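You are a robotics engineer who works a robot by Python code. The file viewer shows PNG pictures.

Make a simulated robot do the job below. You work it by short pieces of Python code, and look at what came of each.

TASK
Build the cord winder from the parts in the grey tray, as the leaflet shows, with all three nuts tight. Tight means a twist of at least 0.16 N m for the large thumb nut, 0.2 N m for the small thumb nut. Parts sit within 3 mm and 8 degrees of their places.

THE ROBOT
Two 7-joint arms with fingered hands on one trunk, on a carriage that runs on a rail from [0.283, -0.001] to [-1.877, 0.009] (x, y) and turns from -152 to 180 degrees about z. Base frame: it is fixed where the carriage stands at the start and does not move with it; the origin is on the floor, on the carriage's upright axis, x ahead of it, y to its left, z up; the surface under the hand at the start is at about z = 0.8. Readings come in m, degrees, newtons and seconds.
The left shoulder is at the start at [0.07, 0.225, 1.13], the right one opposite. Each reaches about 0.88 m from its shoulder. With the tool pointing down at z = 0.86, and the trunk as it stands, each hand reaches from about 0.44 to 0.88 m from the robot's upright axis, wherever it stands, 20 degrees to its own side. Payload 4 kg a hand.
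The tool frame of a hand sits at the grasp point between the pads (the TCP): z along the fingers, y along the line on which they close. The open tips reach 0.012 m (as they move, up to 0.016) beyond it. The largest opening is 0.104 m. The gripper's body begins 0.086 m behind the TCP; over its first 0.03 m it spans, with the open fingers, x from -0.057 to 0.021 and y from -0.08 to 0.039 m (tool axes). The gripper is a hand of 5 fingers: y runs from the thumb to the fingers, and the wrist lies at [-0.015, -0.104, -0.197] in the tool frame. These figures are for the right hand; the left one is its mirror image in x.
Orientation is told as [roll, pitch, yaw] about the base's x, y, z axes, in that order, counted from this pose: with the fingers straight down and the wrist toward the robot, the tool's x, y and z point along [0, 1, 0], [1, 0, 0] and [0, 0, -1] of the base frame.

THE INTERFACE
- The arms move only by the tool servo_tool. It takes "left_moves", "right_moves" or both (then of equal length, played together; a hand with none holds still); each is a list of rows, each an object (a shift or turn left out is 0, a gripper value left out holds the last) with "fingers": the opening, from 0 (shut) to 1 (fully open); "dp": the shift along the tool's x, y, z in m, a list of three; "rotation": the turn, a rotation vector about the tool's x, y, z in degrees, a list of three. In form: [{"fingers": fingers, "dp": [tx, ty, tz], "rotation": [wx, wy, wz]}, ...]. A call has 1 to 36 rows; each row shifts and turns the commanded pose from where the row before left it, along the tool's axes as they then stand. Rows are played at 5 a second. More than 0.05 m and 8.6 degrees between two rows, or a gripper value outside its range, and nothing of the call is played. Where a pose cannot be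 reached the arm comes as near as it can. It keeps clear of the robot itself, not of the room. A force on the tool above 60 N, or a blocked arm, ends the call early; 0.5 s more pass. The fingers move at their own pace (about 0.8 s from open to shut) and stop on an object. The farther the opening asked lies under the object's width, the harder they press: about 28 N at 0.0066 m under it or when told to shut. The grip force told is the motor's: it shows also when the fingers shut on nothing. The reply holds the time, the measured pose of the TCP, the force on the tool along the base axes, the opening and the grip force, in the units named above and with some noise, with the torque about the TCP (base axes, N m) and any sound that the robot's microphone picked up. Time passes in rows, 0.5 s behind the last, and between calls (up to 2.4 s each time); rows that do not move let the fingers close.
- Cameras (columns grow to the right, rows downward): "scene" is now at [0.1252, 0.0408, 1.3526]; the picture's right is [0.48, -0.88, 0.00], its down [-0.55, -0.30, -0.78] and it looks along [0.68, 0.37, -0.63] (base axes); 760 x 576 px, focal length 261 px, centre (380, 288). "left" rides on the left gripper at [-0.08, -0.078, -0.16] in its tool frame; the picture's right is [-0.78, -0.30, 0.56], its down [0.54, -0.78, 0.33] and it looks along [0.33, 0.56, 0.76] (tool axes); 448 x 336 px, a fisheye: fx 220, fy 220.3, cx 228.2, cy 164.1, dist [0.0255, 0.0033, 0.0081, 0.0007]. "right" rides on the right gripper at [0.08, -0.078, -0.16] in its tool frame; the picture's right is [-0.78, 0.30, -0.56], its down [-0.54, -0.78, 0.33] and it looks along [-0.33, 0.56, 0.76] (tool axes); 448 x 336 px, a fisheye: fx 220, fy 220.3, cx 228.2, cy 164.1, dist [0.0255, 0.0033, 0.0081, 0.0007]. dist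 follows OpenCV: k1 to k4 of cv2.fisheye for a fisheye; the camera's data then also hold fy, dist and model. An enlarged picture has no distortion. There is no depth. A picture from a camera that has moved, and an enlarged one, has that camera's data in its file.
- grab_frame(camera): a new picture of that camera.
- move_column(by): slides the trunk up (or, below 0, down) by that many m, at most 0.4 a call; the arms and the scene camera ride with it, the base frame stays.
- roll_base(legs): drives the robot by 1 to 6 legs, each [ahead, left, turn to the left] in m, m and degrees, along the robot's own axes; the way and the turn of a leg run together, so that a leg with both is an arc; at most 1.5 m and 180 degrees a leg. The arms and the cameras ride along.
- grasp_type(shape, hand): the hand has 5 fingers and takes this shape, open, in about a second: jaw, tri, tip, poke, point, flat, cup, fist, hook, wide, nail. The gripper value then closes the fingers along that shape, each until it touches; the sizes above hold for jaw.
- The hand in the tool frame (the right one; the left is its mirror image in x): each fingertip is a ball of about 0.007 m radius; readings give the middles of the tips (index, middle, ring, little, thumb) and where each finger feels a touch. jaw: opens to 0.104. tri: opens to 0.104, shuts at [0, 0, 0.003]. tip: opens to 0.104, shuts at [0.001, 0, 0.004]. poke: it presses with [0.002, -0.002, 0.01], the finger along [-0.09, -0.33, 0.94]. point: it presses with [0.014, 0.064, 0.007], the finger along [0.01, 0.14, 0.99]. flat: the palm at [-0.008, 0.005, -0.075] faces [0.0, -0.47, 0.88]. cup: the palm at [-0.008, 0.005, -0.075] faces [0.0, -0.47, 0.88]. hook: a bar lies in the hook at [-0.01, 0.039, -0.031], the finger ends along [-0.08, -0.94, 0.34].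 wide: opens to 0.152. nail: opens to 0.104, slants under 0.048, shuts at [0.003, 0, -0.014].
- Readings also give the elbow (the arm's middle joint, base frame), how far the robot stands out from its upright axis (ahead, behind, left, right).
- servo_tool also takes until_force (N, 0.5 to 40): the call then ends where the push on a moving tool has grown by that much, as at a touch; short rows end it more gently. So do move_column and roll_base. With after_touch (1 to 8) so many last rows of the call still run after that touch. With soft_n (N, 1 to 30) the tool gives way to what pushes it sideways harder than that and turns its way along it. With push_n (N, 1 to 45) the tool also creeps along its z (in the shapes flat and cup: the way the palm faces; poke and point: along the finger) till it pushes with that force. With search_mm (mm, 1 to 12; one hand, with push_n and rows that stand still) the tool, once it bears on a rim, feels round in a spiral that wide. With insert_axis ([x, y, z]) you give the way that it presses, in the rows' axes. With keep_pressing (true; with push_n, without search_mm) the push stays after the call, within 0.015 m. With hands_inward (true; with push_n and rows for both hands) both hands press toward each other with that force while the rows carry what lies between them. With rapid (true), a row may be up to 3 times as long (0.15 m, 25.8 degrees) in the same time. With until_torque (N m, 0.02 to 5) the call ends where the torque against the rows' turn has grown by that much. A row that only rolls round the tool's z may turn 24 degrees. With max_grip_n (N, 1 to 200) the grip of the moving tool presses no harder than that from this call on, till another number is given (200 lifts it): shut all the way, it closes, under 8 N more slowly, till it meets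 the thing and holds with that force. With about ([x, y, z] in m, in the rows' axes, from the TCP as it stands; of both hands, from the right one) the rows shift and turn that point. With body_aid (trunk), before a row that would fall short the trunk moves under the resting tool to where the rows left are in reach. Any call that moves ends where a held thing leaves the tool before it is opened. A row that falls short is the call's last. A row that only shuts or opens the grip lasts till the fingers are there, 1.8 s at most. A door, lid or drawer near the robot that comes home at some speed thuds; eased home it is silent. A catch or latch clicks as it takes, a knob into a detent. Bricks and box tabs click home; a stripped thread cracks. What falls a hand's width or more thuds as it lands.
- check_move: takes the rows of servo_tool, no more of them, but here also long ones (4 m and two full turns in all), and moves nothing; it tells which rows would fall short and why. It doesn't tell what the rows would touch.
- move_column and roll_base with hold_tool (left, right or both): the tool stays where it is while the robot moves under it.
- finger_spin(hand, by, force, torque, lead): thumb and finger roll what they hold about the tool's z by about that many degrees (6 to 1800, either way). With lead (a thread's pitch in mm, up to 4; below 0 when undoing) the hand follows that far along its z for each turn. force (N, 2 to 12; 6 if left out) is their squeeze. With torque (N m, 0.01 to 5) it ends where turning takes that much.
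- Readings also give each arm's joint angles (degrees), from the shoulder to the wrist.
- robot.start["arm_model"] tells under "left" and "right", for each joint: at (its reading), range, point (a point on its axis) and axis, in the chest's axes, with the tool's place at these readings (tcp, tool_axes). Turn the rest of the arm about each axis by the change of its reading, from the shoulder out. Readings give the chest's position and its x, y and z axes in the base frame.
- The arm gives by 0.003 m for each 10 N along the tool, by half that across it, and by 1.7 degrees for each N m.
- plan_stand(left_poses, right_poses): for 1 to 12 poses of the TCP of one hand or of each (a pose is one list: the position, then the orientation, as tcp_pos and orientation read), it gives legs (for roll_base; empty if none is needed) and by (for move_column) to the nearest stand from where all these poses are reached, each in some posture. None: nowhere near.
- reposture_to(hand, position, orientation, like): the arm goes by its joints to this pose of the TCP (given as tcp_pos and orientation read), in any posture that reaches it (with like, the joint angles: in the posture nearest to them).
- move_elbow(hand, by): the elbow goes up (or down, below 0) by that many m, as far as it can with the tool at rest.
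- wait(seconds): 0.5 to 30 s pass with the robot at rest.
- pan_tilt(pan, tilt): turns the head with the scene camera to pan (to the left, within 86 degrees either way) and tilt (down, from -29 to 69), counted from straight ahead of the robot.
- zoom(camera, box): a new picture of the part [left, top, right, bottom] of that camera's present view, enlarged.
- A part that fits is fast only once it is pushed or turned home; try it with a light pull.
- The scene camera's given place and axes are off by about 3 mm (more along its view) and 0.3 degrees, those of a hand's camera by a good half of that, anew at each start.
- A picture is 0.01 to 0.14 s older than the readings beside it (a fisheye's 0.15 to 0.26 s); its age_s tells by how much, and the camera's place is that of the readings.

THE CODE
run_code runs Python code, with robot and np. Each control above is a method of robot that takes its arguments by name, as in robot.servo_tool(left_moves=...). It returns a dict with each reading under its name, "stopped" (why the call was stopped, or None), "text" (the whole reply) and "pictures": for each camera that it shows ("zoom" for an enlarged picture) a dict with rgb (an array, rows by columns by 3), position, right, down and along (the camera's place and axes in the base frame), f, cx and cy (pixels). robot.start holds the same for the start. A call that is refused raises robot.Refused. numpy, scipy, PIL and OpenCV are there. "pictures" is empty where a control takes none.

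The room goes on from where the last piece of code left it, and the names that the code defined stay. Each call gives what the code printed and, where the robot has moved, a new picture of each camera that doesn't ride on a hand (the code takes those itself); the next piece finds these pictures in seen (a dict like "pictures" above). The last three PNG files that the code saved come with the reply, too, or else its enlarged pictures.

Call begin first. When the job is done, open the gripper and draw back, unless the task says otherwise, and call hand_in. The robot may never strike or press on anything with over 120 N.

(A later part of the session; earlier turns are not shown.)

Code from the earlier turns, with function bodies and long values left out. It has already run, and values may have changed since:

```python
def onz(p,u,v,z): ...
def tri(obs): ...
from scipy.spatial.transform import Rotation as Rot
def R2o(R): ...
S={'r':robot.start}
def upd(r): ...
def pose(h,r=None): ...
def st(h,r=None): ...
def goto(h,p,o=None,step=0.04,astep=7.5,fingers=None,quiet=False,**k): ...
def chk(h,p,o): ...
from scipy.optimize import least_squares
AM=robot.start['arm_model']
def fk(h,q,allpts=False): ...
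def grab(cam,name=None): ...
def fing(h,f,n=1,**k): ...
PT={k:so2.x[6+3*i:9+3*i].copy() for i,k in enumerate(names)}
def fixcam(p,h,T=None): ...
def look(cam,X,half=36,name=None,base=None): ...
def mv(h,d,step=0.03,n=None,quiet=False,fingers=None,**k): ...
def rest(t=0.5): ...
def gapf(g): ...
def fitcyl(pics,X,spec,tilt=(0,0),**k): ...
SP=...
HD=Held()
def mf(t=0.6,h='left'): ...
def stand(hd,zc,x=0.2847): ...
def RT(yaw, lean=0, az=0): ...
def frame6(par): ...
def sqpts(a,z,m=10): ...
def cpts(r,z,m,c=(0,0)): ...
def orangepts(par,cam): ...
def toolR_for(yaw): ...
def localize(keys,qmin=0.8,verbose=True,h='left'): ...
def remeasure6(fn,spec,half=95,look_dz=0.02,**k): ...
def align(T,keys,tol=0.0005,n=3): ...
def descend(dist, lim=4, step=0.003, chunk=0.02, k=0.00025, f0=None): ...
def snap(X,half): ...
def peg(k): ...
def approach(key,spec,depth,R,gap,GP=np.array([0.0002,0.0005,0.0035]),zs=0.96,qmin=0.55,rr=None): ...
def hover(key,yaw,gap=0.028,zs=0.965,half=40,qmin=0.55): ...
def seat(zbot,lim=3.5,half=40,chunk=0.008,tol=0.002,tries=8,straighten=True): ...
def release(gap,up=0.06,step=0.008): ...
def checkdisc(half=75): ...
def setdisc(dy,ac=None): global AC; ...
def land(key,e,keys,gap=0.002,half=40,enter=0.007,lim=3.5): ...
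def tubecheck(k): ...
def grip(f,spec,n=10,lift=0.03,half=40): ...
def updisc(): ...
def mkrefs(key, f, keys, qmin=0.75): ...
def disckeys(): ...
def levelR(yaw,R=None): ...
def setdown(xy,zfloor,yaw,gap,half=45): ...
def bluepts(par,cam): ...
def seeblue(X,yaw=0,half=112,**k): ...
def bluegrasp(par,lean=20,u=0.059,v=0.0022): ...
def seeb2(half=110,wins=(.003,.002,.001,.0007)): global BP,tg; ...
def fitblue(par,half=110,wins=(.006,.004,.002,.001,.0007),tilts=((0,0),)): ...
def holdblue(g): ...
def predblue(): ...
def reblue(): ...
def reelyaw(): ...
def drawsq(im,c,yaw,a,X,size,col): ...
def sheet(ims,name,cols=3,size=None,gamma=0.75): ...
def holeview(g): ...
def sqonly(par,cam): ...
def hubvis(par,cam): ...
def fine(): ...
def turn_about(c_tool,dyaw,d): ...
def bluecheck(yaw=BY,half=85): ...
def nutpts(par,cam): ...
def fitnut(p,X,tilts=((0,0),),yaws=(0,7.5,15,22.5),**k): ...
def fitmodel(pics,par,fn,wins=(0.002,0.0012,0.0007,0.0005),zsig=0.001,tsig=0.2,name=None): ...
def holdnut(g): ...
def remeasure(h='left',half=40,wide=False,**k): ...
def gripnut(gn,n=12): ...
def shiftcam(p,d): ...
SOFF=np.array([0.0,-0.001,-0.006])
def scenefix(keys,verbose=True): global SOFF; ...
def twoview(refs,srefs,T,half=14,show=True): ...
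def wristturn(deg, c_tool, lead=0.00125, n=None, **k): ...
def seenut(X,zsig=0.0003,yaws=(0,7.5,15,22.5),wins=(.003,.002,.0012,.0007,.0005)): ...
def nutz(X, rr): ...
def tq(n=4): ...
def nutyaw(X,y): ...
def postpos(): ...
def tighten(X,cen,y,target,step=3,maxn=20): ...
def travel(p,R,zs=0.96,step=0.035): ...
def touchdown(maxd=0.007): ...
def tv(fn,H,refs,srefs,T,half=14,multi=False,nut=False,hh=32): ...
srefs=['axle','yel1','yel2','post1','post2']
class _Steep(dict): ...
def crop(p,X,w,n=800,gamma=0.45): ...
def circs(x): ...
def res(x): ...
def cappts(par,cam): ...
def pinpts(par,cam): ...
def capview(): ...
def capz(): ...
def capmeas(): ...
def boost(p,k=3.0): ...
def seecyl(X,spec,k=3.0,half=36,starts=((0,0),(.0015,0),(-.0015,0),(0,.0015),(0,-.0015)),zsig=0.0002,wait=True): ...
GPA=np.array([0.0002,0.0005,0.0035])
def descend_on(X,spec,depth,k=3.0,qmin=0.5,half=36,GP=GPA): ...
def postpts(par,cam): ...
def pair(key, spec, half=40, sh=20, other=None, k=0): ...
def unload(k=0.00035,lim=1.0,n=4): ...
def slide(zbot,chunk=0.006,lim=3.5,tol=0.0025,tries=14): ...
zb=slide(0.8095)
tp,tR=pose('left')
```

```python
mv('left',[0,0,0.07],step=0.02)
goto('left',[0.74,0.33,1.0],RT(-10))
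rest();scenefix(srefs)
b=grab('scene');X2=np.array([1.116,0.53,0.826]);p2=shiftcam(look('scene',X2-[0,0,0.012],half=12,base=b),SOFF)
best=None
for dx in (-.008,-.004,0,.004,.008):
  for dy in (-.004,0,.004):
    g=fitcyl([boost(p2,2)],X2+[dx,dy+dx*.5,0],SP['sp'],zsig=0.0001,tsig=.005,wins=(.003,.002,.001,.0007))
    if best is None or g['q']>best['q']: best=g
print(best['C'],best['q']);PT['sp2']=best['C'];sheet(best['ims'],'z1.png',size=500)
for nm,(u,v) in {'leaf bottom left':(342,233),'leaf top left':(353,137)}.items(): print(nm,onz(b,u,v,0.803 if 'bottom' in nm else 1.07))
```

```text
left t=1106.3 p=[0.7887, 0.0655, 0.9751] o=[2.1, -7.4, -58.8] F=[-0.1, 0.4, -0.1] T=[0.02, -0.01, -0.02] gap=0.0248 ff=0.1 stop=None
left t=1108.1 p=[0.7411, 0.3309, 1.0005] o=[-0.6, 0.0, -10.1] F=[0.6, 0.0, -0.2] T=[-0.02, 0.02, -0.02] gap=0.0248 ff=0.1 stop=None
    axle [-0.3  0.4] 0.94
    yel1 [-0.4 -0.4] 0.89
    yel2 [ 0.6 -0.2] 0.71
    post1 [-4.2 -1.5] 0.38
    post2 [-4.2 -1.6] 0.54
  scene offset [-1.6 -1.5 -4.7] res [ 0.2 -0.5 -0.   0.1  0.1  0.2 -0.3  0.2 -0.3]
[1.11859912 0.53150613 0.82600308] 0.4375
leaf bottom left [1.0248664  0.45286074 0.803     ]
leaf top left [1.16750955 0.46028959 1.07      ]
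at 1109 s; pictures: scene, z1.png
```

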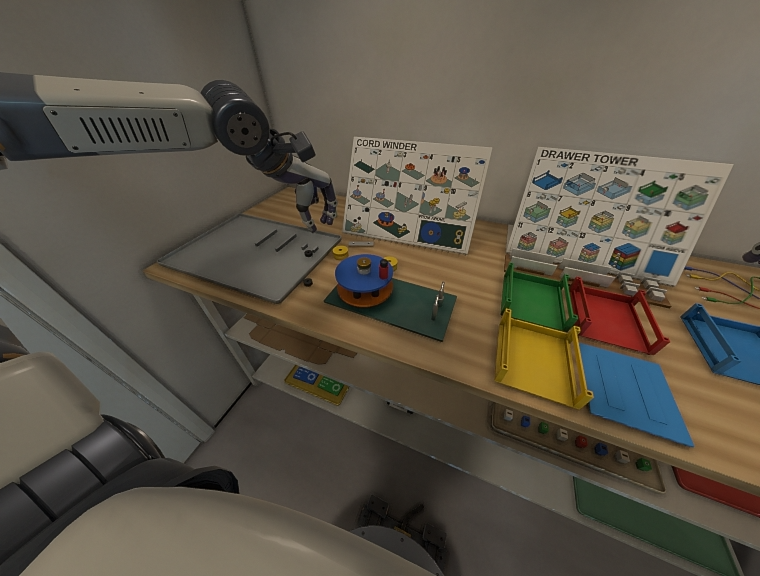

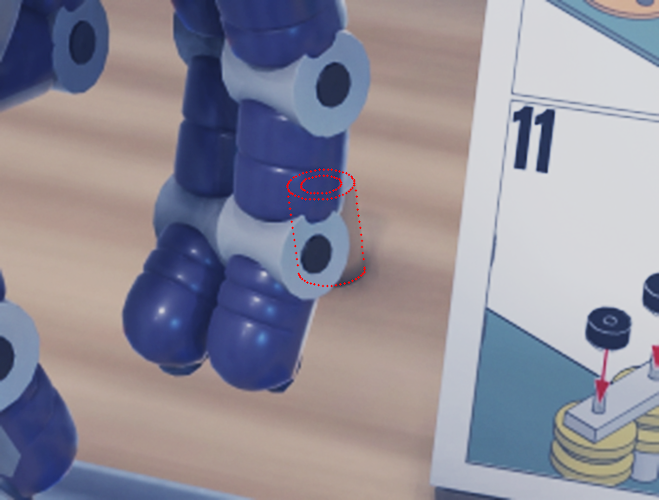

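```python
PT['sp2']=np.array([1.116,0.530,0.826])
qn=np.array(S['r']['left_joint angles'],float);print(qn)
lo,hi=np.array(AM['left']['range']).T
def ik2(p,R,c,C,q0,m=6):
    def f(q):
        P,T=fk('left',q);return np.r_[(C@P+c-p)*1000,np.degrees(Rot.from_matrix((C@T).T@R).as_rotvec())*2,(q-q0)*0.004]
    s_=least_squares(f,np.clip(q0,lo+m+1,hi-m-1),bounds=(lo+m,hi-m));return s_.x,np.linalg.norm(s_.fun[:6])
for hd_ in (0,-15,-30,-45):
  for zc in (0.98,1.05):
    for yw,ln in ((-20,0),(-10,10),(-20,10),(-10,20)):
        c,C=stand(hd_,zc);R=RT(yw,ln,10);q,e=ik2(np.array([1.116,0.53,0.823]),R,c,C,qn);_,_,pts=fk('left',q,True)
        cam=np.array([1.116,0.53,0.823])+R@[-0.08,-0.078,-0.16]
        print(hd_,zc,yw,ln,'err',round(e,1),q.round(0),'elb',(C@pts[3]+c).round(2),'cam',cam.round(3))
print(robot.plan_stand(left_poses=[[1.116,0.53,0.823,*R2o(RT(-10,10,10))],[1.116,0.53,0.88,*R2o(RT(-10,10,10))]])['text'])
```

```text
[-20.3 122.6  26.7 107.7 105.3 -49.1  25.4]
0 0.98 -20 0 err 87.2 [-60. 141.  19.  55. 158. -12. -38.] elb [0.59 0.43 1.1 ] cam [1.015 0.482 0.983]
0 0.98 -10 10 err 71.8 [-60. 141.  15.  56.  17.   6. 112.] elb [0.59 0.43 1.1 ] cam [0.999 0.46  0.963]
0 0.98 -20 10 err 76.1 [-60. 141.  14.  55.  27.  10.  94.] elb [0.59 0.43 1.1 ] cam [0.99  0.477 0.962]
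0 0.98 -10 20 err 63.8 [-60. 141.  14.  58.  76.   6.  53.] elb [0.59 0.43 1.1 ] cam [0.977 0.456 0.939]
0 1.05 -20 0 err 109.6 [-60. 141.  11.  62.  38.   6.  86.] elb [0.59 0.43 1.17] cam [1.015 0.482 0.983]
0 1.05 -10 10 err 98.8 [-60. 141.  11.  63. 102.   4.  28.] elb [0.59 0.43 1.17] cam [0.999 0.46  0.963]
0 1.05 -20 10 err 102.0 [-60. 141.  10.  63.  76.   7.  47.] elb [0.59 0.43 1.17] cam [0.99  0.477 0.962]
0 1.05 -10 20 err 93.9 [-60. 141.  10.  65. 124.   8.   5.] elb [0.59 0.43 1.17] cam [0.977 0.456 0.939]
-15 0.98 -20 0 err 45.8 [-60. 125.  19.  40. 158. -31. -46.] elb [0.66 0.42 1.06] cam [1.015 0.482 0.983]
-15 0.98 -10 10 err 23.9 [-60. 130.   0.  40.  17.  27. 118.] elb [0.67 0.4  1.07] cam [0.999 0.46  0.963]
-15 0.98 -20 10 err 34.3 [-60. 122.  22.  43. 158. -27. -50.] elb [0.65 0.43 1.06] cam [0.99  0.477 0.962]
-15 0.98 -10 20 err 18.0 [-60. 120.  23.  46. 158. -18. -45.] elb [0.64 0.44 1.05] cam [0.977 0.456 0.939]
-15 1.05 -20 0 err 57.9 [-60. 128.   0.  49.  20.  20. 106.] elb [0.66 0.41 1.14] cam [1.015 0.482 0.983]
-15 1.05 -10 10 err 41.7 [-60. 128.  -0.  52.  35.  13.  97.] elb [0.66 0.41 1.14] cam [0.999 0.46  0.963]
-15 1.05 -20 10 err 47.2 [-60. 127.  -0.  51.  37.  17.  87.] elb [0.66 0.41 1.14] cam [0.99  0.477 0.962]
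-15 1.05 -10 20 err 33.9 [-60. 126.  -0.  54.  69.  12.  61.] elb [0.66 0.41 1.13] cam [0.977 0.456 0.939]
-30 0.98 -20 0 err 22.2 [ 87.  68. -20.   8.  53. -65. -58.] elb [0.73 0.36 0.99] cam [1.015 0.482 0.983]
-30 0.98 -10 10 err 0.8 [ 85.  69. -19.   8.  57. -62. -54.] elb [0.73 0.36 0.99] cam [0.999 0.46  0.963]
-30 0.98 -20 10 err 8.3 [ 84.  69. -17.   8.  60. -64. -64.] elb [0.72 0.37 0.99] cam [0.99  0.477 0.962]
-30 0.98 -10 20 err 0.0 [ 30.  79.  -1.  38.  89. -50. -42.] elb [0.67 0.42 0.93] cam [0.977 0.456 0.939]
-30 1.05 -20 0 err 22.5 [ 73.  67. -15.   8.  62. -60. -61.] elb [0.73 0.36 1.03] cam [1.015 0.482 0.983]
-30 1.05 -10 10 err 1.5 [ 69.  68. -13.   8.  67. -56. -57.] elb [0.72 0.36 1.02] cam [0.999 0.46  0.963]
-30 1.05 -20 10 err 9.2 [ 69.  68. -11.   8.  69. -58. -68.] elb [0.72 0.37 1.02] cam [0.99  0.477 0.962]
-30 1.05 -10 20 err 0.0 [ 23.  74.   2.  35.  94. -44. -48.] elb [0.67 0.41 0.97] cam [0.977 0.456 0.939]
-45 0.98 -20 0 err 24.0 [-10.  91.  34.   8.  98. -64. -62.] elb [0.74 0.33 0.99] cam [1.015 0.482 0.983]
-45 0.98 -10 10 err 3.1 [-11.  89.  53.   8.  84. -62. -58.] elb [0.74 0.34 0.99] cam [0.999 0.46  0.963]
-45 0.98 -20 10 err 10.9 [-15.  89.  63.   8.  81. -64. -68.] elb [0.74 0.34 0.99] cam [0.99  0.477 0.962]
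-45 0.98 -10 20 err 0.0 [-43.  74.  86.  34.  84. -56. -51.] elb [0.69 0.38 0.93] cam [0.977 0.456 0.939]
-45 1.05 -20 0 err 24.3 [  2.  86.  13.   8. 108. -58. -65.] elb [0.74 0.33 1.03] cam [1.015 0.482 0.983]
-45 1.05 -10 10 err 3.9 [-10.  84.  26.   8. 111. -55. -62.] elb [0.74 0.34 1.02] cam [0.999 0.46  0.963]
-45 1.05 -20 10 err 11.8 [-14.  84.  29.   8. 116. -57. -73.] elb [0.74 0.34 1.02] cam [0.99  0.477 0.962]
-45 1.05 -10 20 err 0.0 [-41.  72.  69.  31.  99. -48. -58.] elb [0.69 0.38 0.98] cam [0.977 0.456 0.939]
legs: None
by: None
at 1109 s; pictures: scene
```

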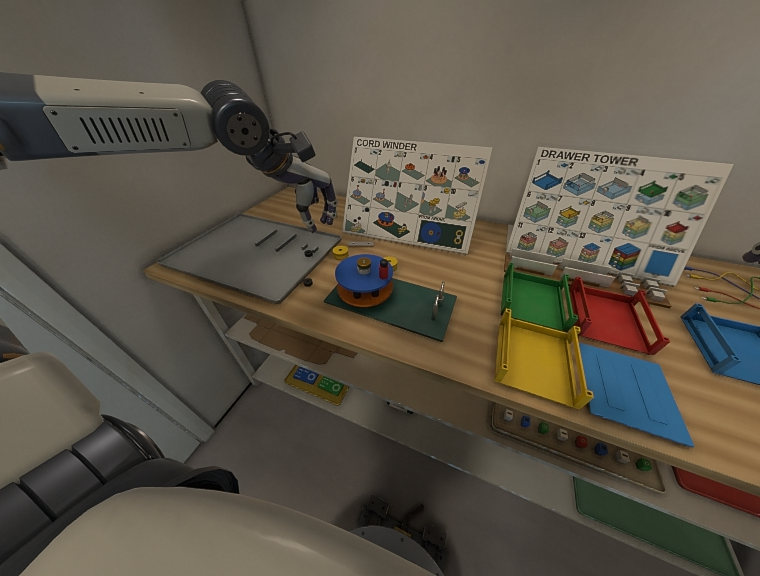

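```python
for hd_ in (-30,-35,-40):
    for yw,ln in ((0,12),(0,15),(5,15),(0,18),(10,15)):
        c,C=stand(hd_,1.05);R=RT(yw,ln,yw+5);X=np.array([1.116,0.53,0.818]);q,e=ik2(X,R,c,C,qn);_,_,pts=fk('left',q,True)
        print(hd_,yw,ln,'err',round(e,1),q.round(0),'elb',(C@pts[3]+c).round(2),'cam',(X+R@[-0.08,-0.078,-0.16]).round(3))
for ln in (15,18,22):
    print(ln,robot.plan_stand(left_poses=[[1.116,0.53,0.818,*R2o(RT(0,ln,5))]])['text'])
upd(robot.pan_tilt(pan=-70,tilt=25));grab('scene','z1.png');upd(robot.pan_tilt(pan=30,tilt=40))
```

```text
-30 0 12 err 0.0 [ 39.  73.  -7.  30.  78. -49. -32.] elb [0.69 0.4  0.98] cam [1.007 0.447 0.957]
-30 0 15 err 0.0 [ 28.  74.  -4.  35.  84. -44. -30.] elb [0.67 0.41 0.98] cam [1.    0.447 0.951]
-30 5 15 err 0.0 [ 22.  76.  -5.  41.  81. -41. -17.] elb [0.66 0.42 0.98] cam [1.007 0.437 0.951]
-30 0 18 err 0.0 [ 18.  76.  -0.  39.  90. -39. -30.] elb [0.66 0.42 0.98] cam [0.993 0.446 0.944]
-30 10 15 err 0.0 [ 18.  78.  -5.  45.  75. -39.  -4.] elb [0.66 0.42 0.99] cam [1.016 0.428 0.951]
-35 0 12 err 0.0 [ 12.  80.   3.  31.  95. -45. -33.] elb [0.69 0.4  1.  ] cam [1.007 0.447 0.957]
-35 0 15 err 0.0 [ -9.  82.  14.  36. 106. -39. -33.] elb [0.67 0.41 1.01] cam [1.    0.447 0.951]
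-35 5 15 err 0.0 [-26.  83.  25.  41. 101. -34. -20.] elb [0.66 0.42 1.01] cam [1.007 0.437 0.951]
-35 0 18 err 0.0 [-21.  80.  27.  40. 104. -36. -33.] elb [0.66 0.42 1.  ] cam [0.993 0.446 0.944]
-35 10 15 err 0.0 [-32.  83.  32.  45.  89. -33.  -6.] elb [0.66 0.42 1.01] cam [1.016 0.428 0.951]
-40 0 12 err 0.0 [-27.  80.  39.  30. 102. -45. -37.] elb [0.69 0.39 1.  ] cam [1.007 0.447 0.957]
-40 0 15 err 0.0 [-32.  77.  48.  35.  97. -43. -36.] elb [0.68 0.4  0.99] cam [1.    0.447 0.951]
-40 5 15 err 0.0 [-38.  76.  52.  41.  89. -40. -23.] elb [0.67 0.4  0.99] cam [1.007 0.437 0.951]
-40 0 18 err 0.0 [-35.  74.  53.  39.  96. -40. -35.] elb [0.67 0.4  0.98] cam [0.993 0.446 0.944]
-40 10 15 err 0.0 [-42.  75.  54.  45.  81. -38. -10.] elb [0.66 0.41 0.99] cam [1.016 0.428 0.951]
15 legs: None
by: None
18 legs: None
by: None
22 legs: [[0.0815, -0.0002, 0.0], [0.0, 0.0, -30.0]]
by: -0.1
at 1113 s; pictures: scene, z1.png
```

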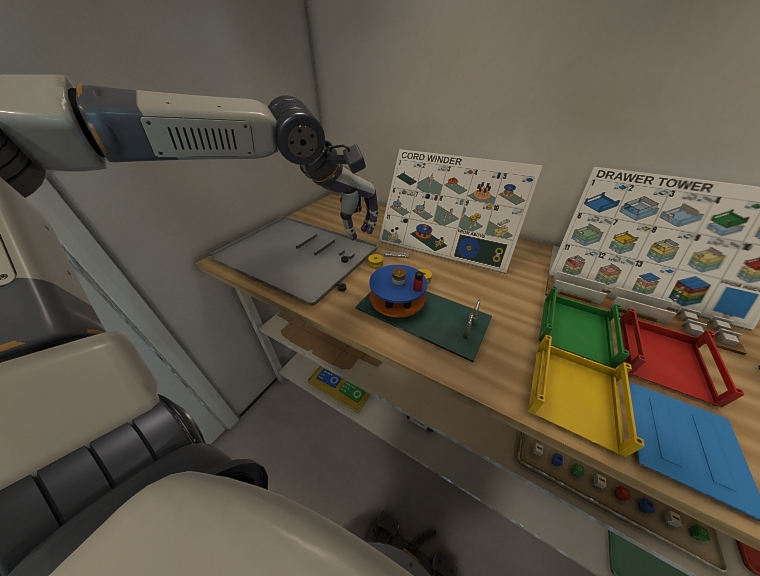

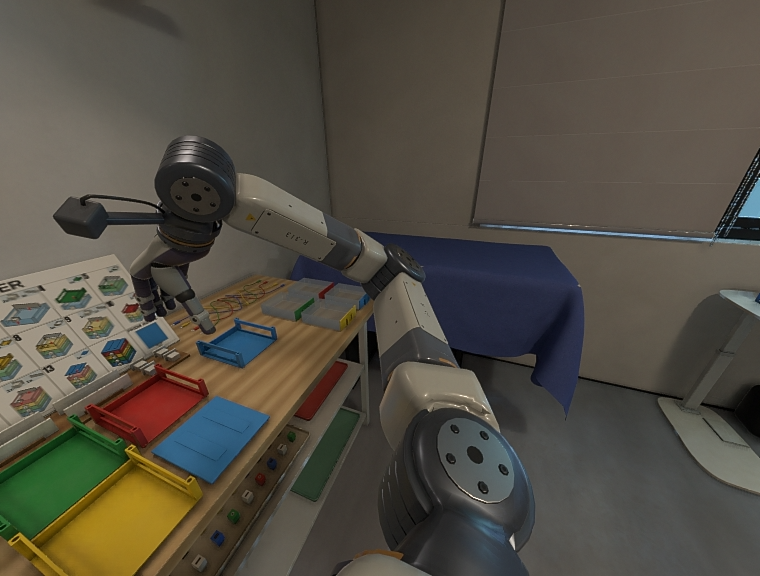

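```python
goto('left',[0.84,0.46,1.0],RT(0,10,5))
r=upd(robot.roll_base(legs=[[0.0815,0,0]],hold_tool='left'));print(r['stopped'],r['robot x, y, heading'],st('left'))
r=upd(robot.roll_base(legs=[[0,0,-33]],hold_tool='left'));print(r['stopped'],r['robot x, y, heading'],st('left'),r['left_joint angles'],r['left_elbow'],r['chest position'])
upd(robot.pan_tilt(pan=60,tilt=38))
Rs=RT(3,14,8)
for z in (0.90,0.86,0.818): print(z,chk('left',[1.116,0.53,z],R2o(Rs))['text'][:300])
```

```text
left t=1114.5 p=[0.8403, 0.4599, 1.0011] o=[1.1, -10.0, 0.2] F=[-0.2, -0.5, -0.6] T=[-0.05, 0.02, -0.03] gap=0.0248 ff=0.0 stop=None
None [0.2843, 0.0012, -0.2] left t=1116.9 p=[0.84, 0.4603, 1.0008] o=[1.1, -10.1, 0.2] F=[-0.3, -0.4, 0.1] T=[-0.01, -0.01, 0.01] gap=0.0248 ff=0.1 stop=None
None [0.2841, -0.001, -33.2] left t=1123.2 p=[0.8429, 0.4579, 1.0014] o=[1.0, -10.2, 0.0] F=[0.1, 0.9, -0.4] T=[-0.02, -0.01, 0.0] gap=0.0248 ff=0.0 stop=None [-9.8, 56.0, 89.5, 108.1, 52.3, -115.3, -9.6] [0.5995, 0.4103, 0.8793] [0.2839, -0.0011, 1.0521]
0.9 every row is in reach
left fingertips at the last pose, as now bent (base frame): [[1.136, 0.523, 0.9], [1.135, 0.539, 0.9], [1.094, 0.553, 0.952], [1.091, 0.563, 0.958], [1.095, 0.529, 0.891]]
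0.86 every row is in reach
left fingertips at the last pose, as now bent (base frame): [[1.136, 0.523, 0.86], [1.135, 0.539, 0.86], [1.093, 0.553, 0.912], [1.09, 0.563, 0.918], [1.095, 0.529, 0.851]]
0.818 every row is in reach
left fingertips at the last pose, as now bent (base frame): [[1.136, 0.523, 0.818], [1.135, 0.539, 0.818], [1.093, 0.552, 0.87], [1.09, 0.563, 0.876], [1.095, 0.529, 0.809]]
at 1125 s; pictures: scene
```

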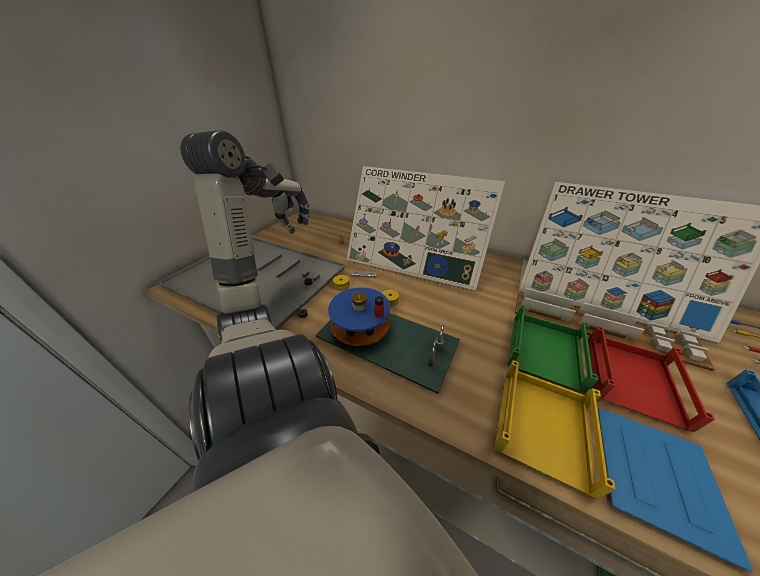

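```python
r=upd(robot.move_elbow(hand='left',by=0.2));print(r['stopped'],st('left'),r['left_joint angles'],r['left_elbow'],r['chest position'])
```

```text
None left t=1126.5 p=[0.8428, 0.4577, 1.0018] o=[1.1, -10.1, -0.1] F=[0.5, -0.4, 0.1] T=[0.02, 0.0, -0.01] gap=0.0248 ff=0.0 stop=None [-66.4, 50.2, 108.8, 108.1, 79.4, -82.8, 4.9] [0.4551, 0.4815, 0.9773] [0.2838, -0.0009, 1.051]
at 1127 s; pictures: scene
```

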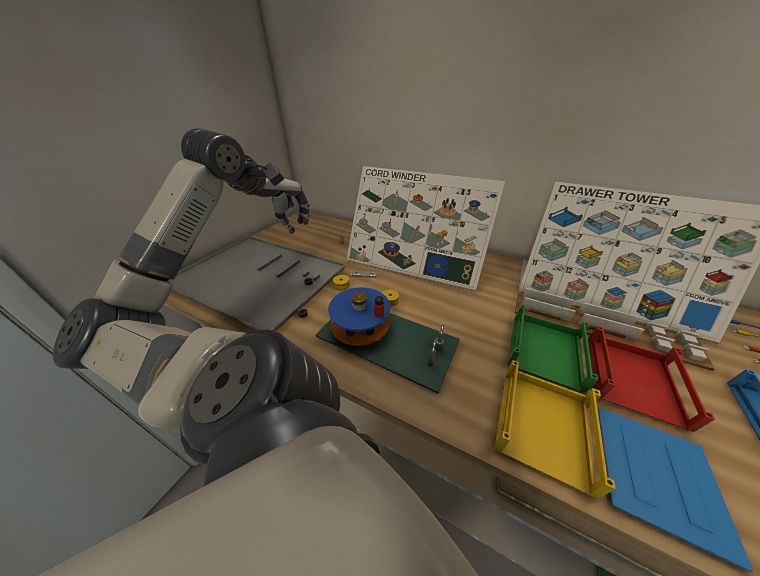

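```python
fing('left',gapf(0.029))
b0=fixcam(grab('left'),'left') if False else None
r=goto('left',[0.95,0.53,0.95],Rs,step=0.025);print(r['left_joint angles'],r['left_elbow']);rest()
pa=look('left',PT['sp2'],half=30);ga=grab('left')
r=goto('left',[1.04,0.545,0.90],Rs,step=0.02);print(r['left_joint angles'],r['left_elbow']);rest()
pb=look('left',PT['sp2'],half=30);gb=grab('left')
sheet([pa,pb],'z1.png',size=500);sheet([ga,gb],'z2.png',size=650)
```

```text
left t=1128.8 p=[0.9498, 0.53, 0.9495] o=[1.2, -13.6, 2.8] F=[0.1, -0.4, -0.4] T=[0.01, 0.01, -0.02] gap=0.0275 ff=0.1 stop=None
[-45.9, 60.0, 89.7, 84.6, 66.6, -73.9, -7.8] [0.5398, 0.4669, 0.9459]
left t=1131.0 p=[1.0385, 0.5461, 0.8988] o=[1.3, -13.6, 2.8] F=[0.2, -0.3, -0.6] T=[0.0, 0.01, -0.03] gap=0.0275 ff=0.0 stop=None
[-40.5, 71.0, 71.5, 62.9, 72.3, -58.2, -13.6] [0.5984, 0.4506, 0.9748]
at 1132 s; pictures: scene, z1.png, z2.png
```

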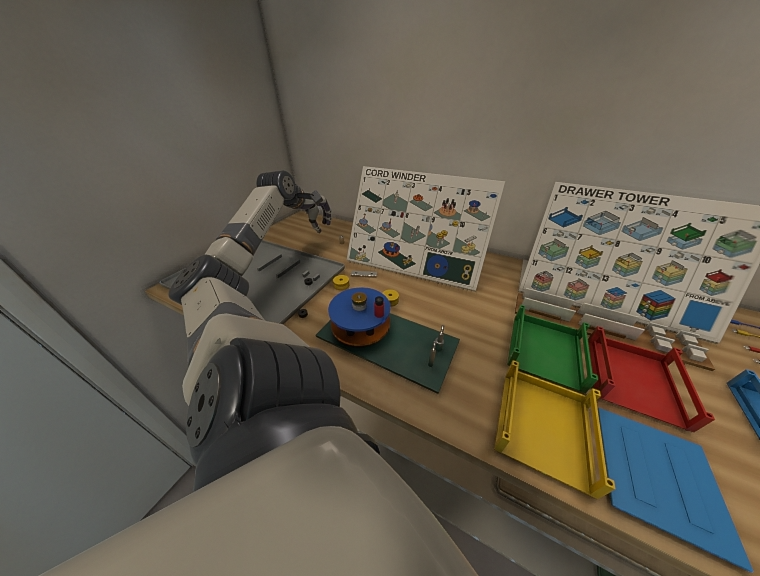

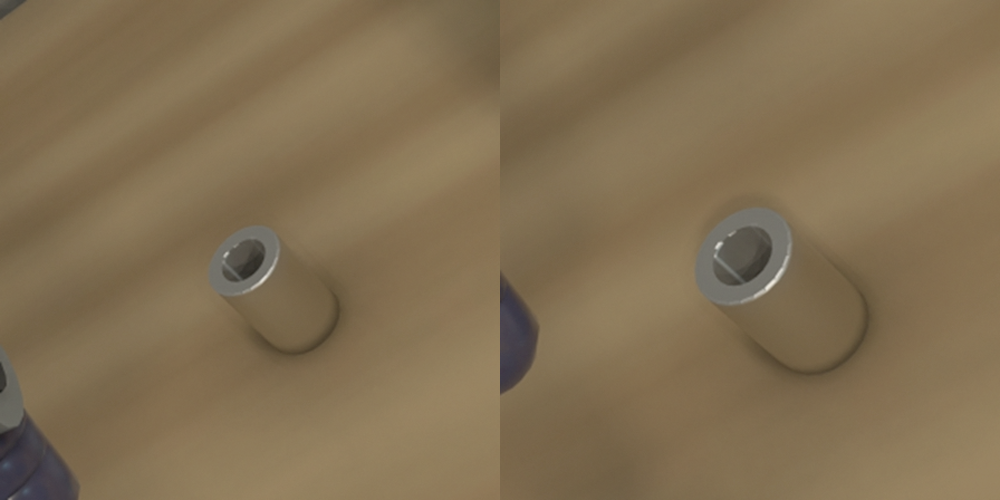

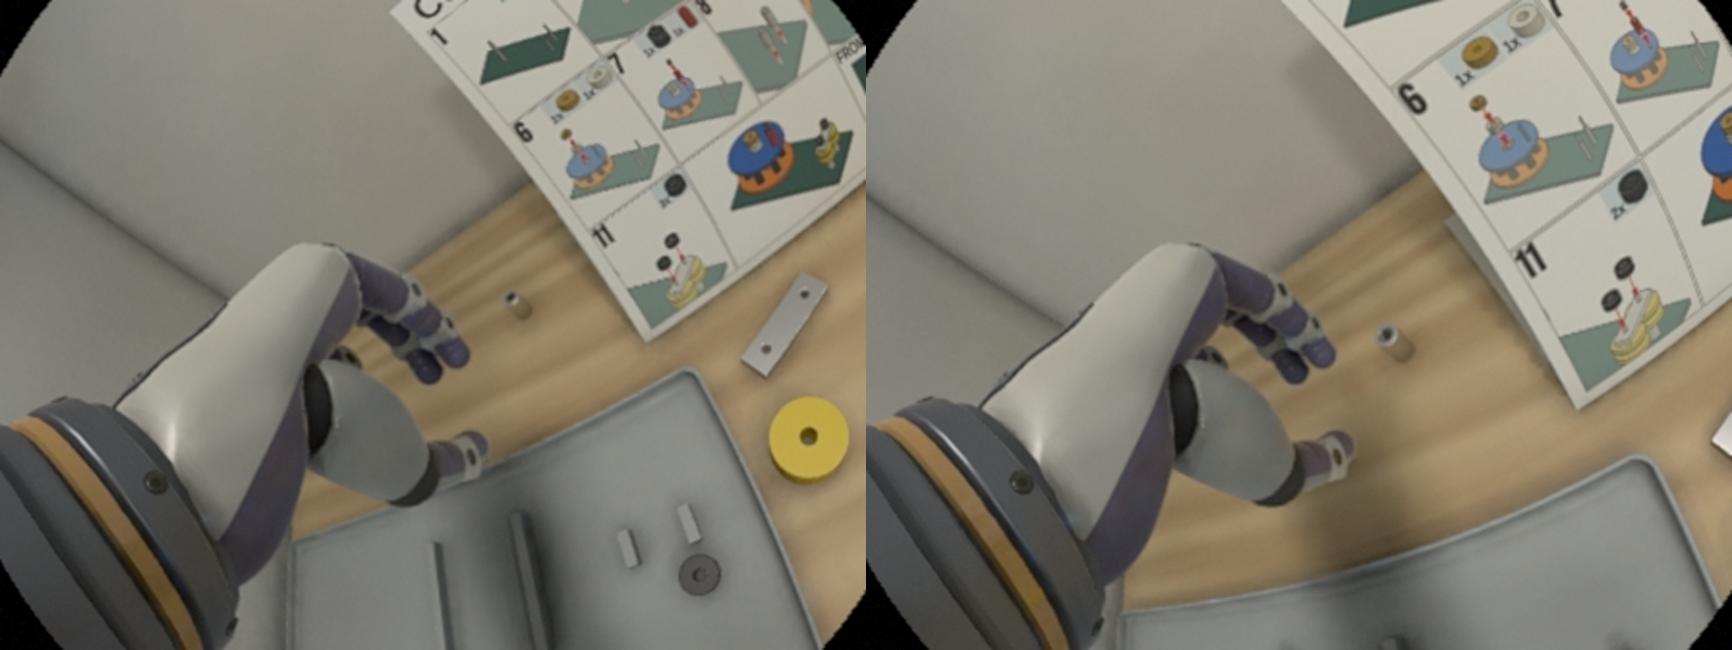

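```python
k=650/336
for nm,a,b in (('corner',(646,342),(712,408)),('11',(603,236),(663,261)),('6',(522,132),(546,101))):
    print(nm,tri([(ga,a[0]/k,a[1]/k),(gb,b[0]/k,b[1]/k)]))
X0=onz(pb,245*448/500,257*448/500,0.826);print(X0)
g=fitcyl([boost(pa,2),boost(pb,2)],X0,SP['sp'],zsig=0.001,tsig=.005);print(g['C'],g['q']);sheet(g['ims'],'z1.png',size=500,gamma=1)
PT['sp2']=np.r_[g['C'][:2],0.826]
for ln in (8,10,12,14):
    R=RT(3,ln,8);print(ln,chk('left',PT['sp2']-[0,0,0.006],R2o(R))['text'][:160].split('\n')[0],(PT['sp2']+R@[-0.08,-0.078,-0.16]).round(3))
```

```text
corner (array([1.01724533, 0.44556487, 0.80271249]), [0.0, 0.0])
11 (array([1.06632054, 0.43292539, 0.87208433]), [0.4, 0.4])
6 (array([1.11444107, 0.43778337, 0.95027127]), [0.2, 0.2])
[1.11668031 0.53095999 0.826     ]
[1.11674733 0.53054518 0.82629967] 0.6484375
8 every row is in reach [1.022 0.444 0.973]
10 every row is in reach [1.017 0.443 0.969]
12 every row is in reach [1.012 0.442 0.965]
14 every row is in reach [1.007 0.442 0.961]
at 1132 s; pictures: scene, z1.png
```

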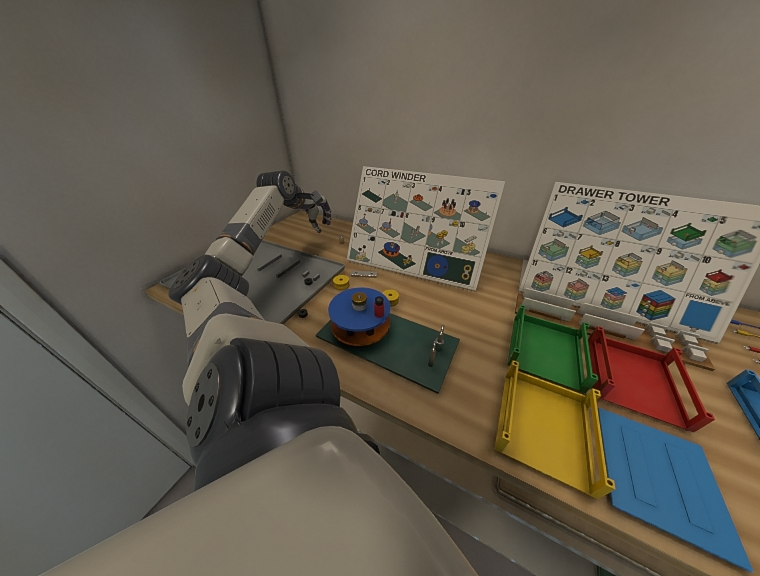

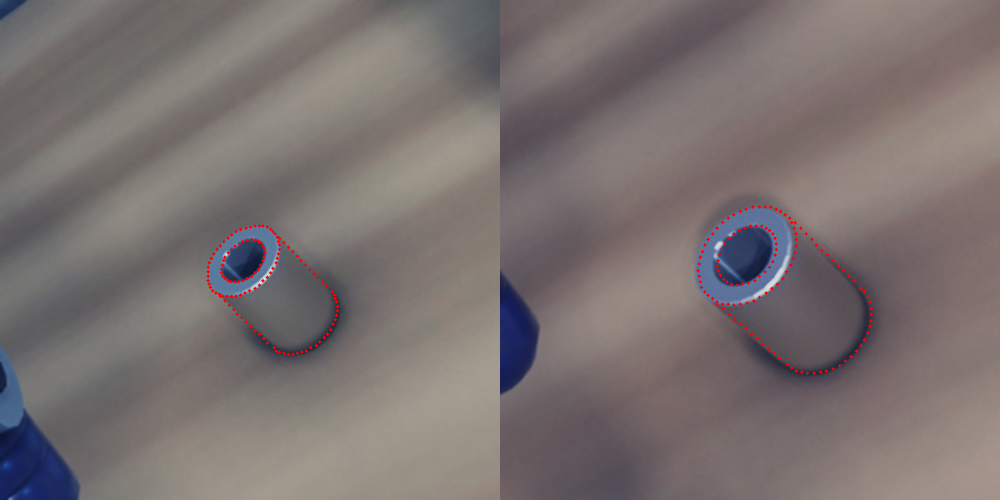

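```python
Rs=RT(3,10.5,8)
r=goto('left',PT['sp2']+[0,0,0.04]-Rs@GPA,Rs,step=0.015);print(r['left_joint angles'],r['left_elbow'],r['chest position'])
f=descend_on(PT['sp2'],SP['sp'],0.009,k=2.0);print(st('left'),S['r']['left_joint angles'],S['r']['left_elbow'])
```

```text
left t=1133.3 p=[1.1161, 0.5285, 0.8701] o=[0.5, -10.6, 2.7] F=[0.1, -0.2, 0.1] T=[-0.01, -0.01, -0.01] gap=0.0275 ff=0.1 stop=None
[-45.5, 94.3, 33.8, 35.1, 119.6, -40.7, -25.5] [0.6838, 0.4111, 1.0644] [0.2838, -0.0005, 1.0514]
 seen [1.118  0.5308 0.8259] [  0.    2.4 -50.4] 0.96
 seen [ -0.4  -2.  -22.4] 0.94
  err [ 1.3  1.3 -0.2] 0.95
  err [ 0.4  0.5 -0. ] 0.95
left t=1138.4 p=[1.1166, 0.5312, 0.8199] o=[0.5, -10.6, 3.0] F=[0.2, -0.6, -0.1] T=[0.01, -0.04, -0.06] gap=0.0275 ff=0.1 stop=None [-63.7, 96.5, 34.2, 32.8, 142.5, -33.6, -35.2] [0.6938, 0.4022, 1.0573]
at 1138 s; pictures: scene, z1.png
```

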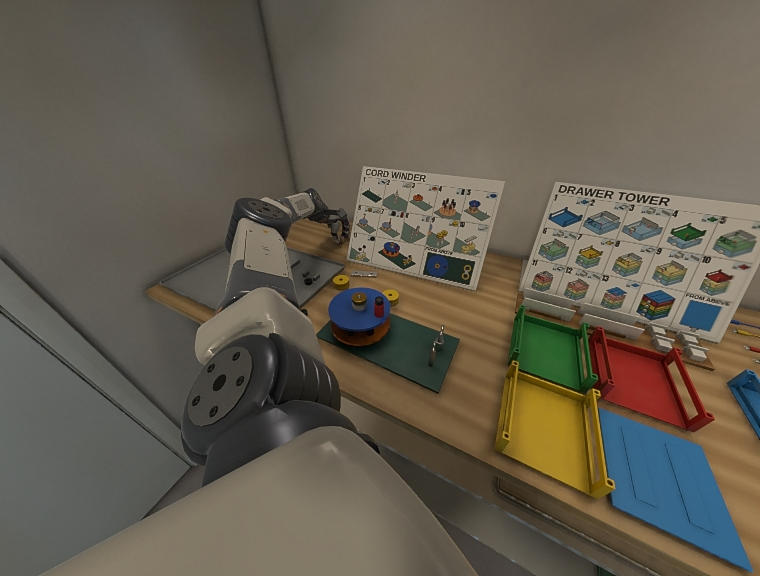

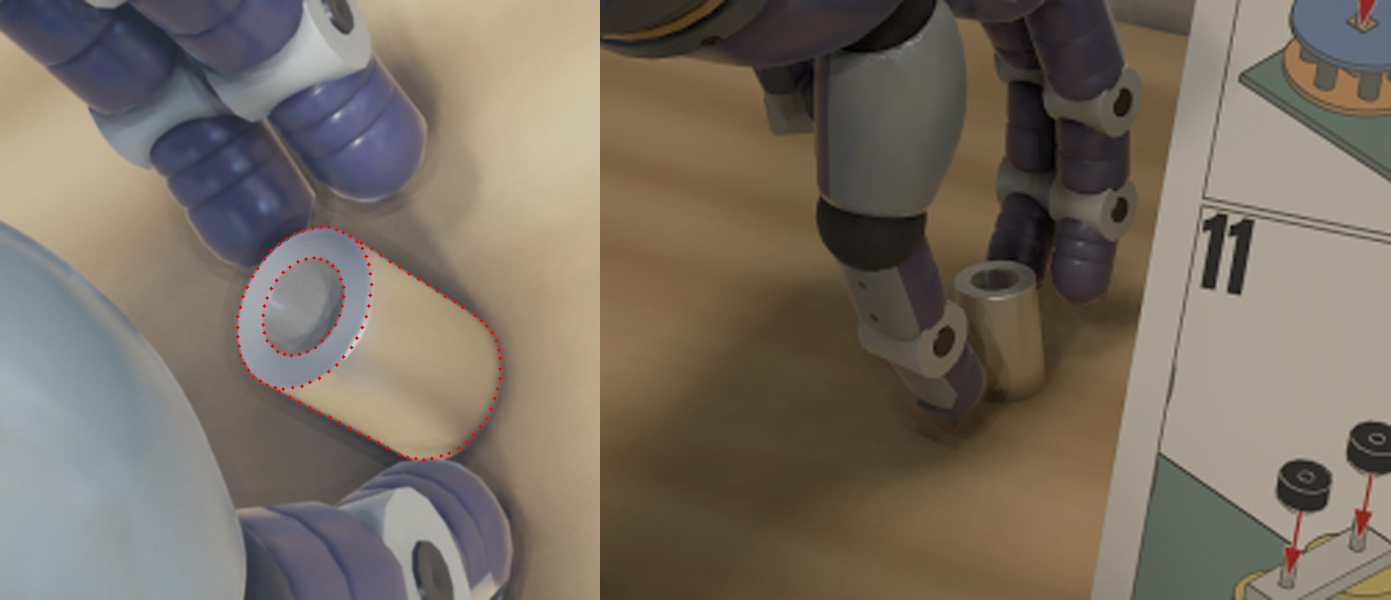

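```python
g=grip(f,SP['sp'],n=10);print(st('left'))
```

```text
grip 0.0089 6.7 [[-0.0055, 0.005, 0.0029], [0.0067, 0.0078, 0.0043], None, None, [0.001, -0.0079, 0.0039]]
 lifted 0.0092 9.5 [[-0.0043, 0.0062, 0.0027], [0.0071, 0.0082, 0.0041], None, None, [0.0008, -0.0077, 0.0039]]
held top [ 2.31  1.17 -6.43] bot [ 1.35 -2.19 18.33] tilt(world) [-1.6 -3. ] q 0.88
left t=1142.1 p=[1.1167, 0.5307, 0.8494] o=[0.5, -10.6, 2.8] F=[0.4, 0.1, -0.3] T=[0.03, 0.0, -0.01] gap=0.0092 ff=9.5 stop=None
at 1142 s; pictures: scene, z0.png
```

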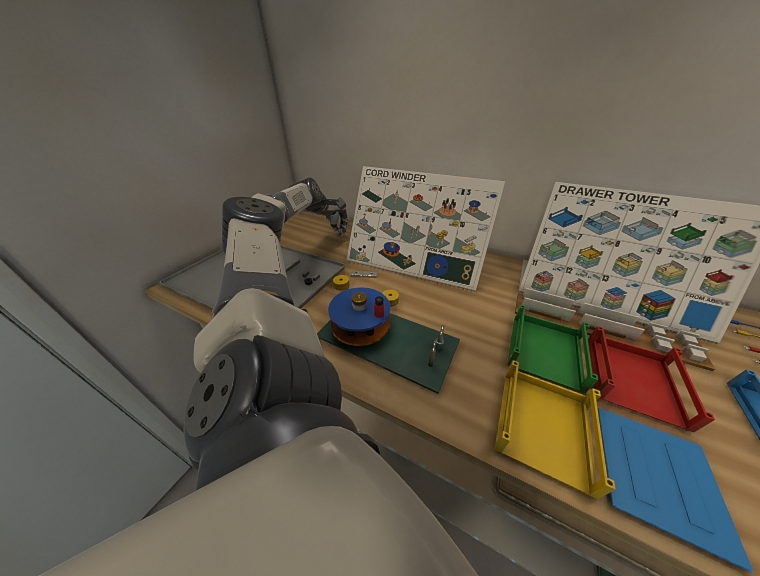

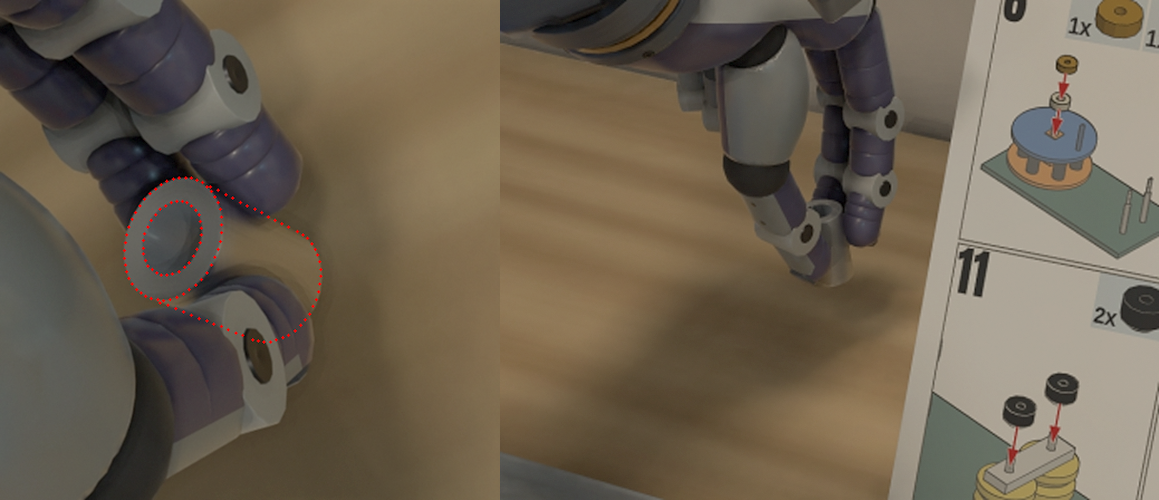

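```python
r=goto('left',[1.07,0.535,0.90],Rs,step=0.015);print(r['left_joint angles'],r['left_elbow'])
r=goto('left',[0.97,0.50,0.93],Rs,step=0.02);print(r['left_joint angles'],r['left_elbow'])
qpref=np.array([-25,110,40,105,105,-50,10.])
def margin(q): return np.min(np.minimum(q-lo,hi-q))
tests=[([0.742,0.064,0.83],RT(-70,8,-70)),([0.742,0.064,0.97],RT(-70,8,-70)),([0.742,0.064,0.88],RT(0)),([0.79,0.062,0.88],RT(-90)),([0.97,0.355,0.812],RT(-10)),([0.857,0.475,0.815],RT(0)),([0.745,0.404,0.815],RT(-20))]
for bx in (0.12,0.16,0.2):
  for hd_ in (-10,-20,-30):
    for zc in (1.05,1.13):
        c,C=stand(hd_,zc,bx+0.003);out=[]
        for X,R in tests:
            best=0
            for m in (30,22,15,8,2):
                q,e=ik2(np.array(X),R,c,C,qpref,m=m)
                if e<1: best=m;break
            _,_,pts=fk('left',q,True);out.append((best,round((C@pts[3]+c)[2],2)))
        print(bx,hd_,zc,[(a,float(b)) for a,b in out])
```

```text
left t=1143.6 p=[1.0697, 0.5344, 0.8992] o=[1.1, -10.6, 3.2] F=[-0.2, 0.1, -0.1] T=[0.0, 0.03, -0.02] gap=0.0092 ff=10.3 stop=None
[-28.8, 78.5, 57.7, 53.3, 73.5, -59.0, -13.6] [0.6368, 0.4386, 0.9956]
left t=1145.2 p=[0.9706, 0.4997, 0.9306] o=[1.0, -10.4, 2.9] F=[-0.4, 0.7, -0.7] T=[0.01, 0.01, -0.03] gap=0.0088 ff=10.2 stop=None
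[-31.8, 62.0, 79.1, 84.8, 59.2, -79.5, -5.5] [0.5751, 0.4461, 0.9257]
0.12 -10 1.05 [(2, 1.15), (8, 1.17), (2, 1.2), (0, 1.16), (0, 1.16), (2, 1.12), (30, 1.12)]
0.12 -10 1.13 [(0, 1.24), (8, 1.25), (0, 1.24), (0, 1.24), (0, 1.23), (0, 1.22), (15, 1.2)]
0.12 -20 1.05 [(15, 1.16), (22, 1.16), (15, 1.19), (8, 1.17), (0, 1.14), (22, 1.1), (30, 0.97)]
0.12 -20 1.13 [(2, 1.2), (22, 1.25), (8, 1.25), (0, 1.23), (0, 1.22), (8, 1.19), (30, 1.05)]
0.12 -30 1.05 [(30, 1.09), (30, 1.1), (22, 1.16), (15, 1.13), (8, 1.12), (30, 0.99), (30, 0.9)]
0.12 -30 1.13 [(15, 1.17), (30, 1.16), (22, 1.25), (8, 1.2), (0, 1.18), (30, 1.07), (30, 0.96)]
0.16 -10 1.05 [(8, 1.17), (15, 1.18), (2, 1.21), (2, 1.16), (0, 1.16), (15, 1.14), (30, 1.05)]
0.16 -10 1.13 [(0, 1.23), (8, 1.24), (2, 1.24), (0, 1.24), (0, 1.23), (2, 1.19), (30, 1.2)]
0.16 -20 1.05 [(22, 1.17), (30, 1.17), (15, 1.19), (8, 1.15), (2, 1.12), (30, 1.04), (30, 0.93)]
0.16 -20 1.13 [(8, 1.22), (22, 1.23), (8, 1.24), (2, 1.21), (0, 1.21), (22, 1.05), (30, 1.0)]
0.16 -30 1.05 [(22, 1.04), (30, 1.07), (8, 1.15), (22, 1.13), (22, 1.1), (30, 0.95), (30, 0.87)]
0.16 -30 1.13 [(30, 1.19), (22, 1.12), (15, 1.2), (15, 1.2), (2, 1.16), (30, 1.02), (30, 0.93)]
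0.2 -10 1.05 [(8, 1.16), (15, 1.17), (8, 1.18), (2, 1.15), (2, 1.14), (22, 1.11), (30, 0.99)]
0.2 -10 1.13 [(2, 1.26), (15, 1.26), (2, 1.24), (2, 1.24), (0, 1.23), (8, 1.18), (30, 1.08)]
0.2 -20 1.05 [(22, 1.14), (22, 1.14), (8, 1.19), (15, 1.16), (15, 1.14), (30, 0.99), (30, 0.9)]
0.2 -20 1.13 [(8, 1.2), (22, 1.2), (8, 1.24), (8, 1.23), (2, 1.2), (30, 1.07), (30, 0.96)]
0.2 -30 1.05 [(15, 1.01), (22, 1.04), (2, 1.14), (30, 1.12), (30, 1.04), (30, 0.92), (22, 0.88)]
0.2 -30 1.13 [(22, 1.11), (15, 1.09), (2, 1.19), (22, 1.2), (22, 1.05), (30, 0.98), (30, 0.91)]
at 1145 s; pictures: scene
```

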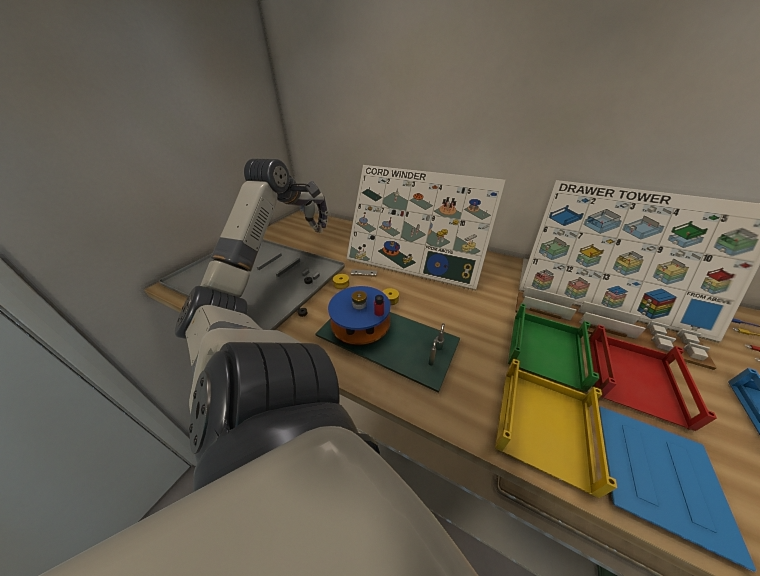

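```python
r=upd(robot.move_elbow(hand='left',by=0.1));print(r['left_joint angles'],r['left_elbow'])
r=mv('left',[0,0,0.05],step=0.015);print(r['left_elbow'])
r=upd(robot.roll_base(legs=[[-0.0954,-0.0624,0],[0,0,9]]));print(r['stopped'],r['robot x, y, heading'],st('left'),r['left_joint angles'],r['left_elbow'])
upd(robot.pan_tilt(pan=36,tilt=40))
r=goto('left',[0.84,0.42,0.99],levelR(-15),step=0.025);print(r['left_joint angles'],r['left_elbow'])
r=upd(robot.move_elbow(hand='left',by=0.1));print(r['left_joint angles'],r['left_elbow'])
r=goto('left',[0.78,0.22,0.99],levelR(-45),step=0.025);print(r['left_joint angles'],r['left_elbow'])
rest();g=remeasure();sheet(g['ims'],'z1.png',size=448)
SOFF=np.array([-1.6,-1.5,-4.7])/1000;scenefix(['axle','yel1','yel2','post2']);scenefix(['axle','yel1','yel2','post2'])
```

```text
[83.0, 38.2, 77.3, 84.5, -35.3, -96.7, -75.2] [0.8013, 0.1996, 1.0163]
left t=1150.0 p=[0.9714, 0.5016, 0.9798] o=[1.0, -10.2, 2.9] F=[-0.1, -0.5, -0.9] T=[0.02, -0.01, 0.02] gap=0.0088 ff=10.0 stop=None
[0.8018, 0.2087, 1.0383]
None [0.1679, 0.001, -24.2] left t=1152.2 p=[0.7707, 0.603, 0.9801] o=[0.8, -10.3, 11.9] F=[0.3, 0.5, -0.4] T=[-0.01, -0.02, 0.0] gap=0.0095 ff=10.2 stop=None [87.2, 40.0, 69.7, 82.2, -36.7, -100.0, -71.2] [0.6479, 0.2888, 1.0406]
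left t=1155.8 p=[0.8395, 0.419, 0.9897] o=[2.0, -7.9, -15.1] F=[0.2, 0.6, 0.8] T=[0.03, 0.03, 0.01] gap=0.0088 ff=10.2 stop=None
[96.3, 17.3, 73.3, 89.1, -49.4, -104.9, -86.9] [0.6638, 0.1556, 1.0854]
[115.1, 14.2, 87.8, 89.0, -69.5, -88.4, -96.6] [0.6396, 0.1494, 1.1814]
left t=1159.3 p=[0.7811, 0.222, 0.9907] o=[2.1, -7.3, -45.2] F=[-0.4, 0.4, 0.4] T=[0.04, 0.01, 0.0] gap=0.0097 ff=9.9 stop=None
[125.5, -8.8, 100.2, 108.9, -81.9, -94.4, -118.0] [0.5682, 0.0302, 1.2403]
held top [ 3.49  1.14 -6.87] bot [ 2.39 -1.61 17.96] tilt(world) [-1.1 -0.4] q 0.83
    axle [2.4 0.2] 0.47
    yel1 [ 0.3 -2.8] 0.44
    yel2 [ 2.4 -3.1] 0.39
    post2 [ 3.8 -2.6] 0.51
  scene offset [-1.6 -1.5 -4.7] res []
    axle [-0.2  3.3] 0.5
    yel1 [2.2 3.5] 0.32
    yel2 [-0.7  1.1] 0.4
    post2 [-2.2 -3. ] 0.46
  scene offset [-1.6 -1.5 -4.7] res []
at 1160 s; pictures: scene, z1.png
```

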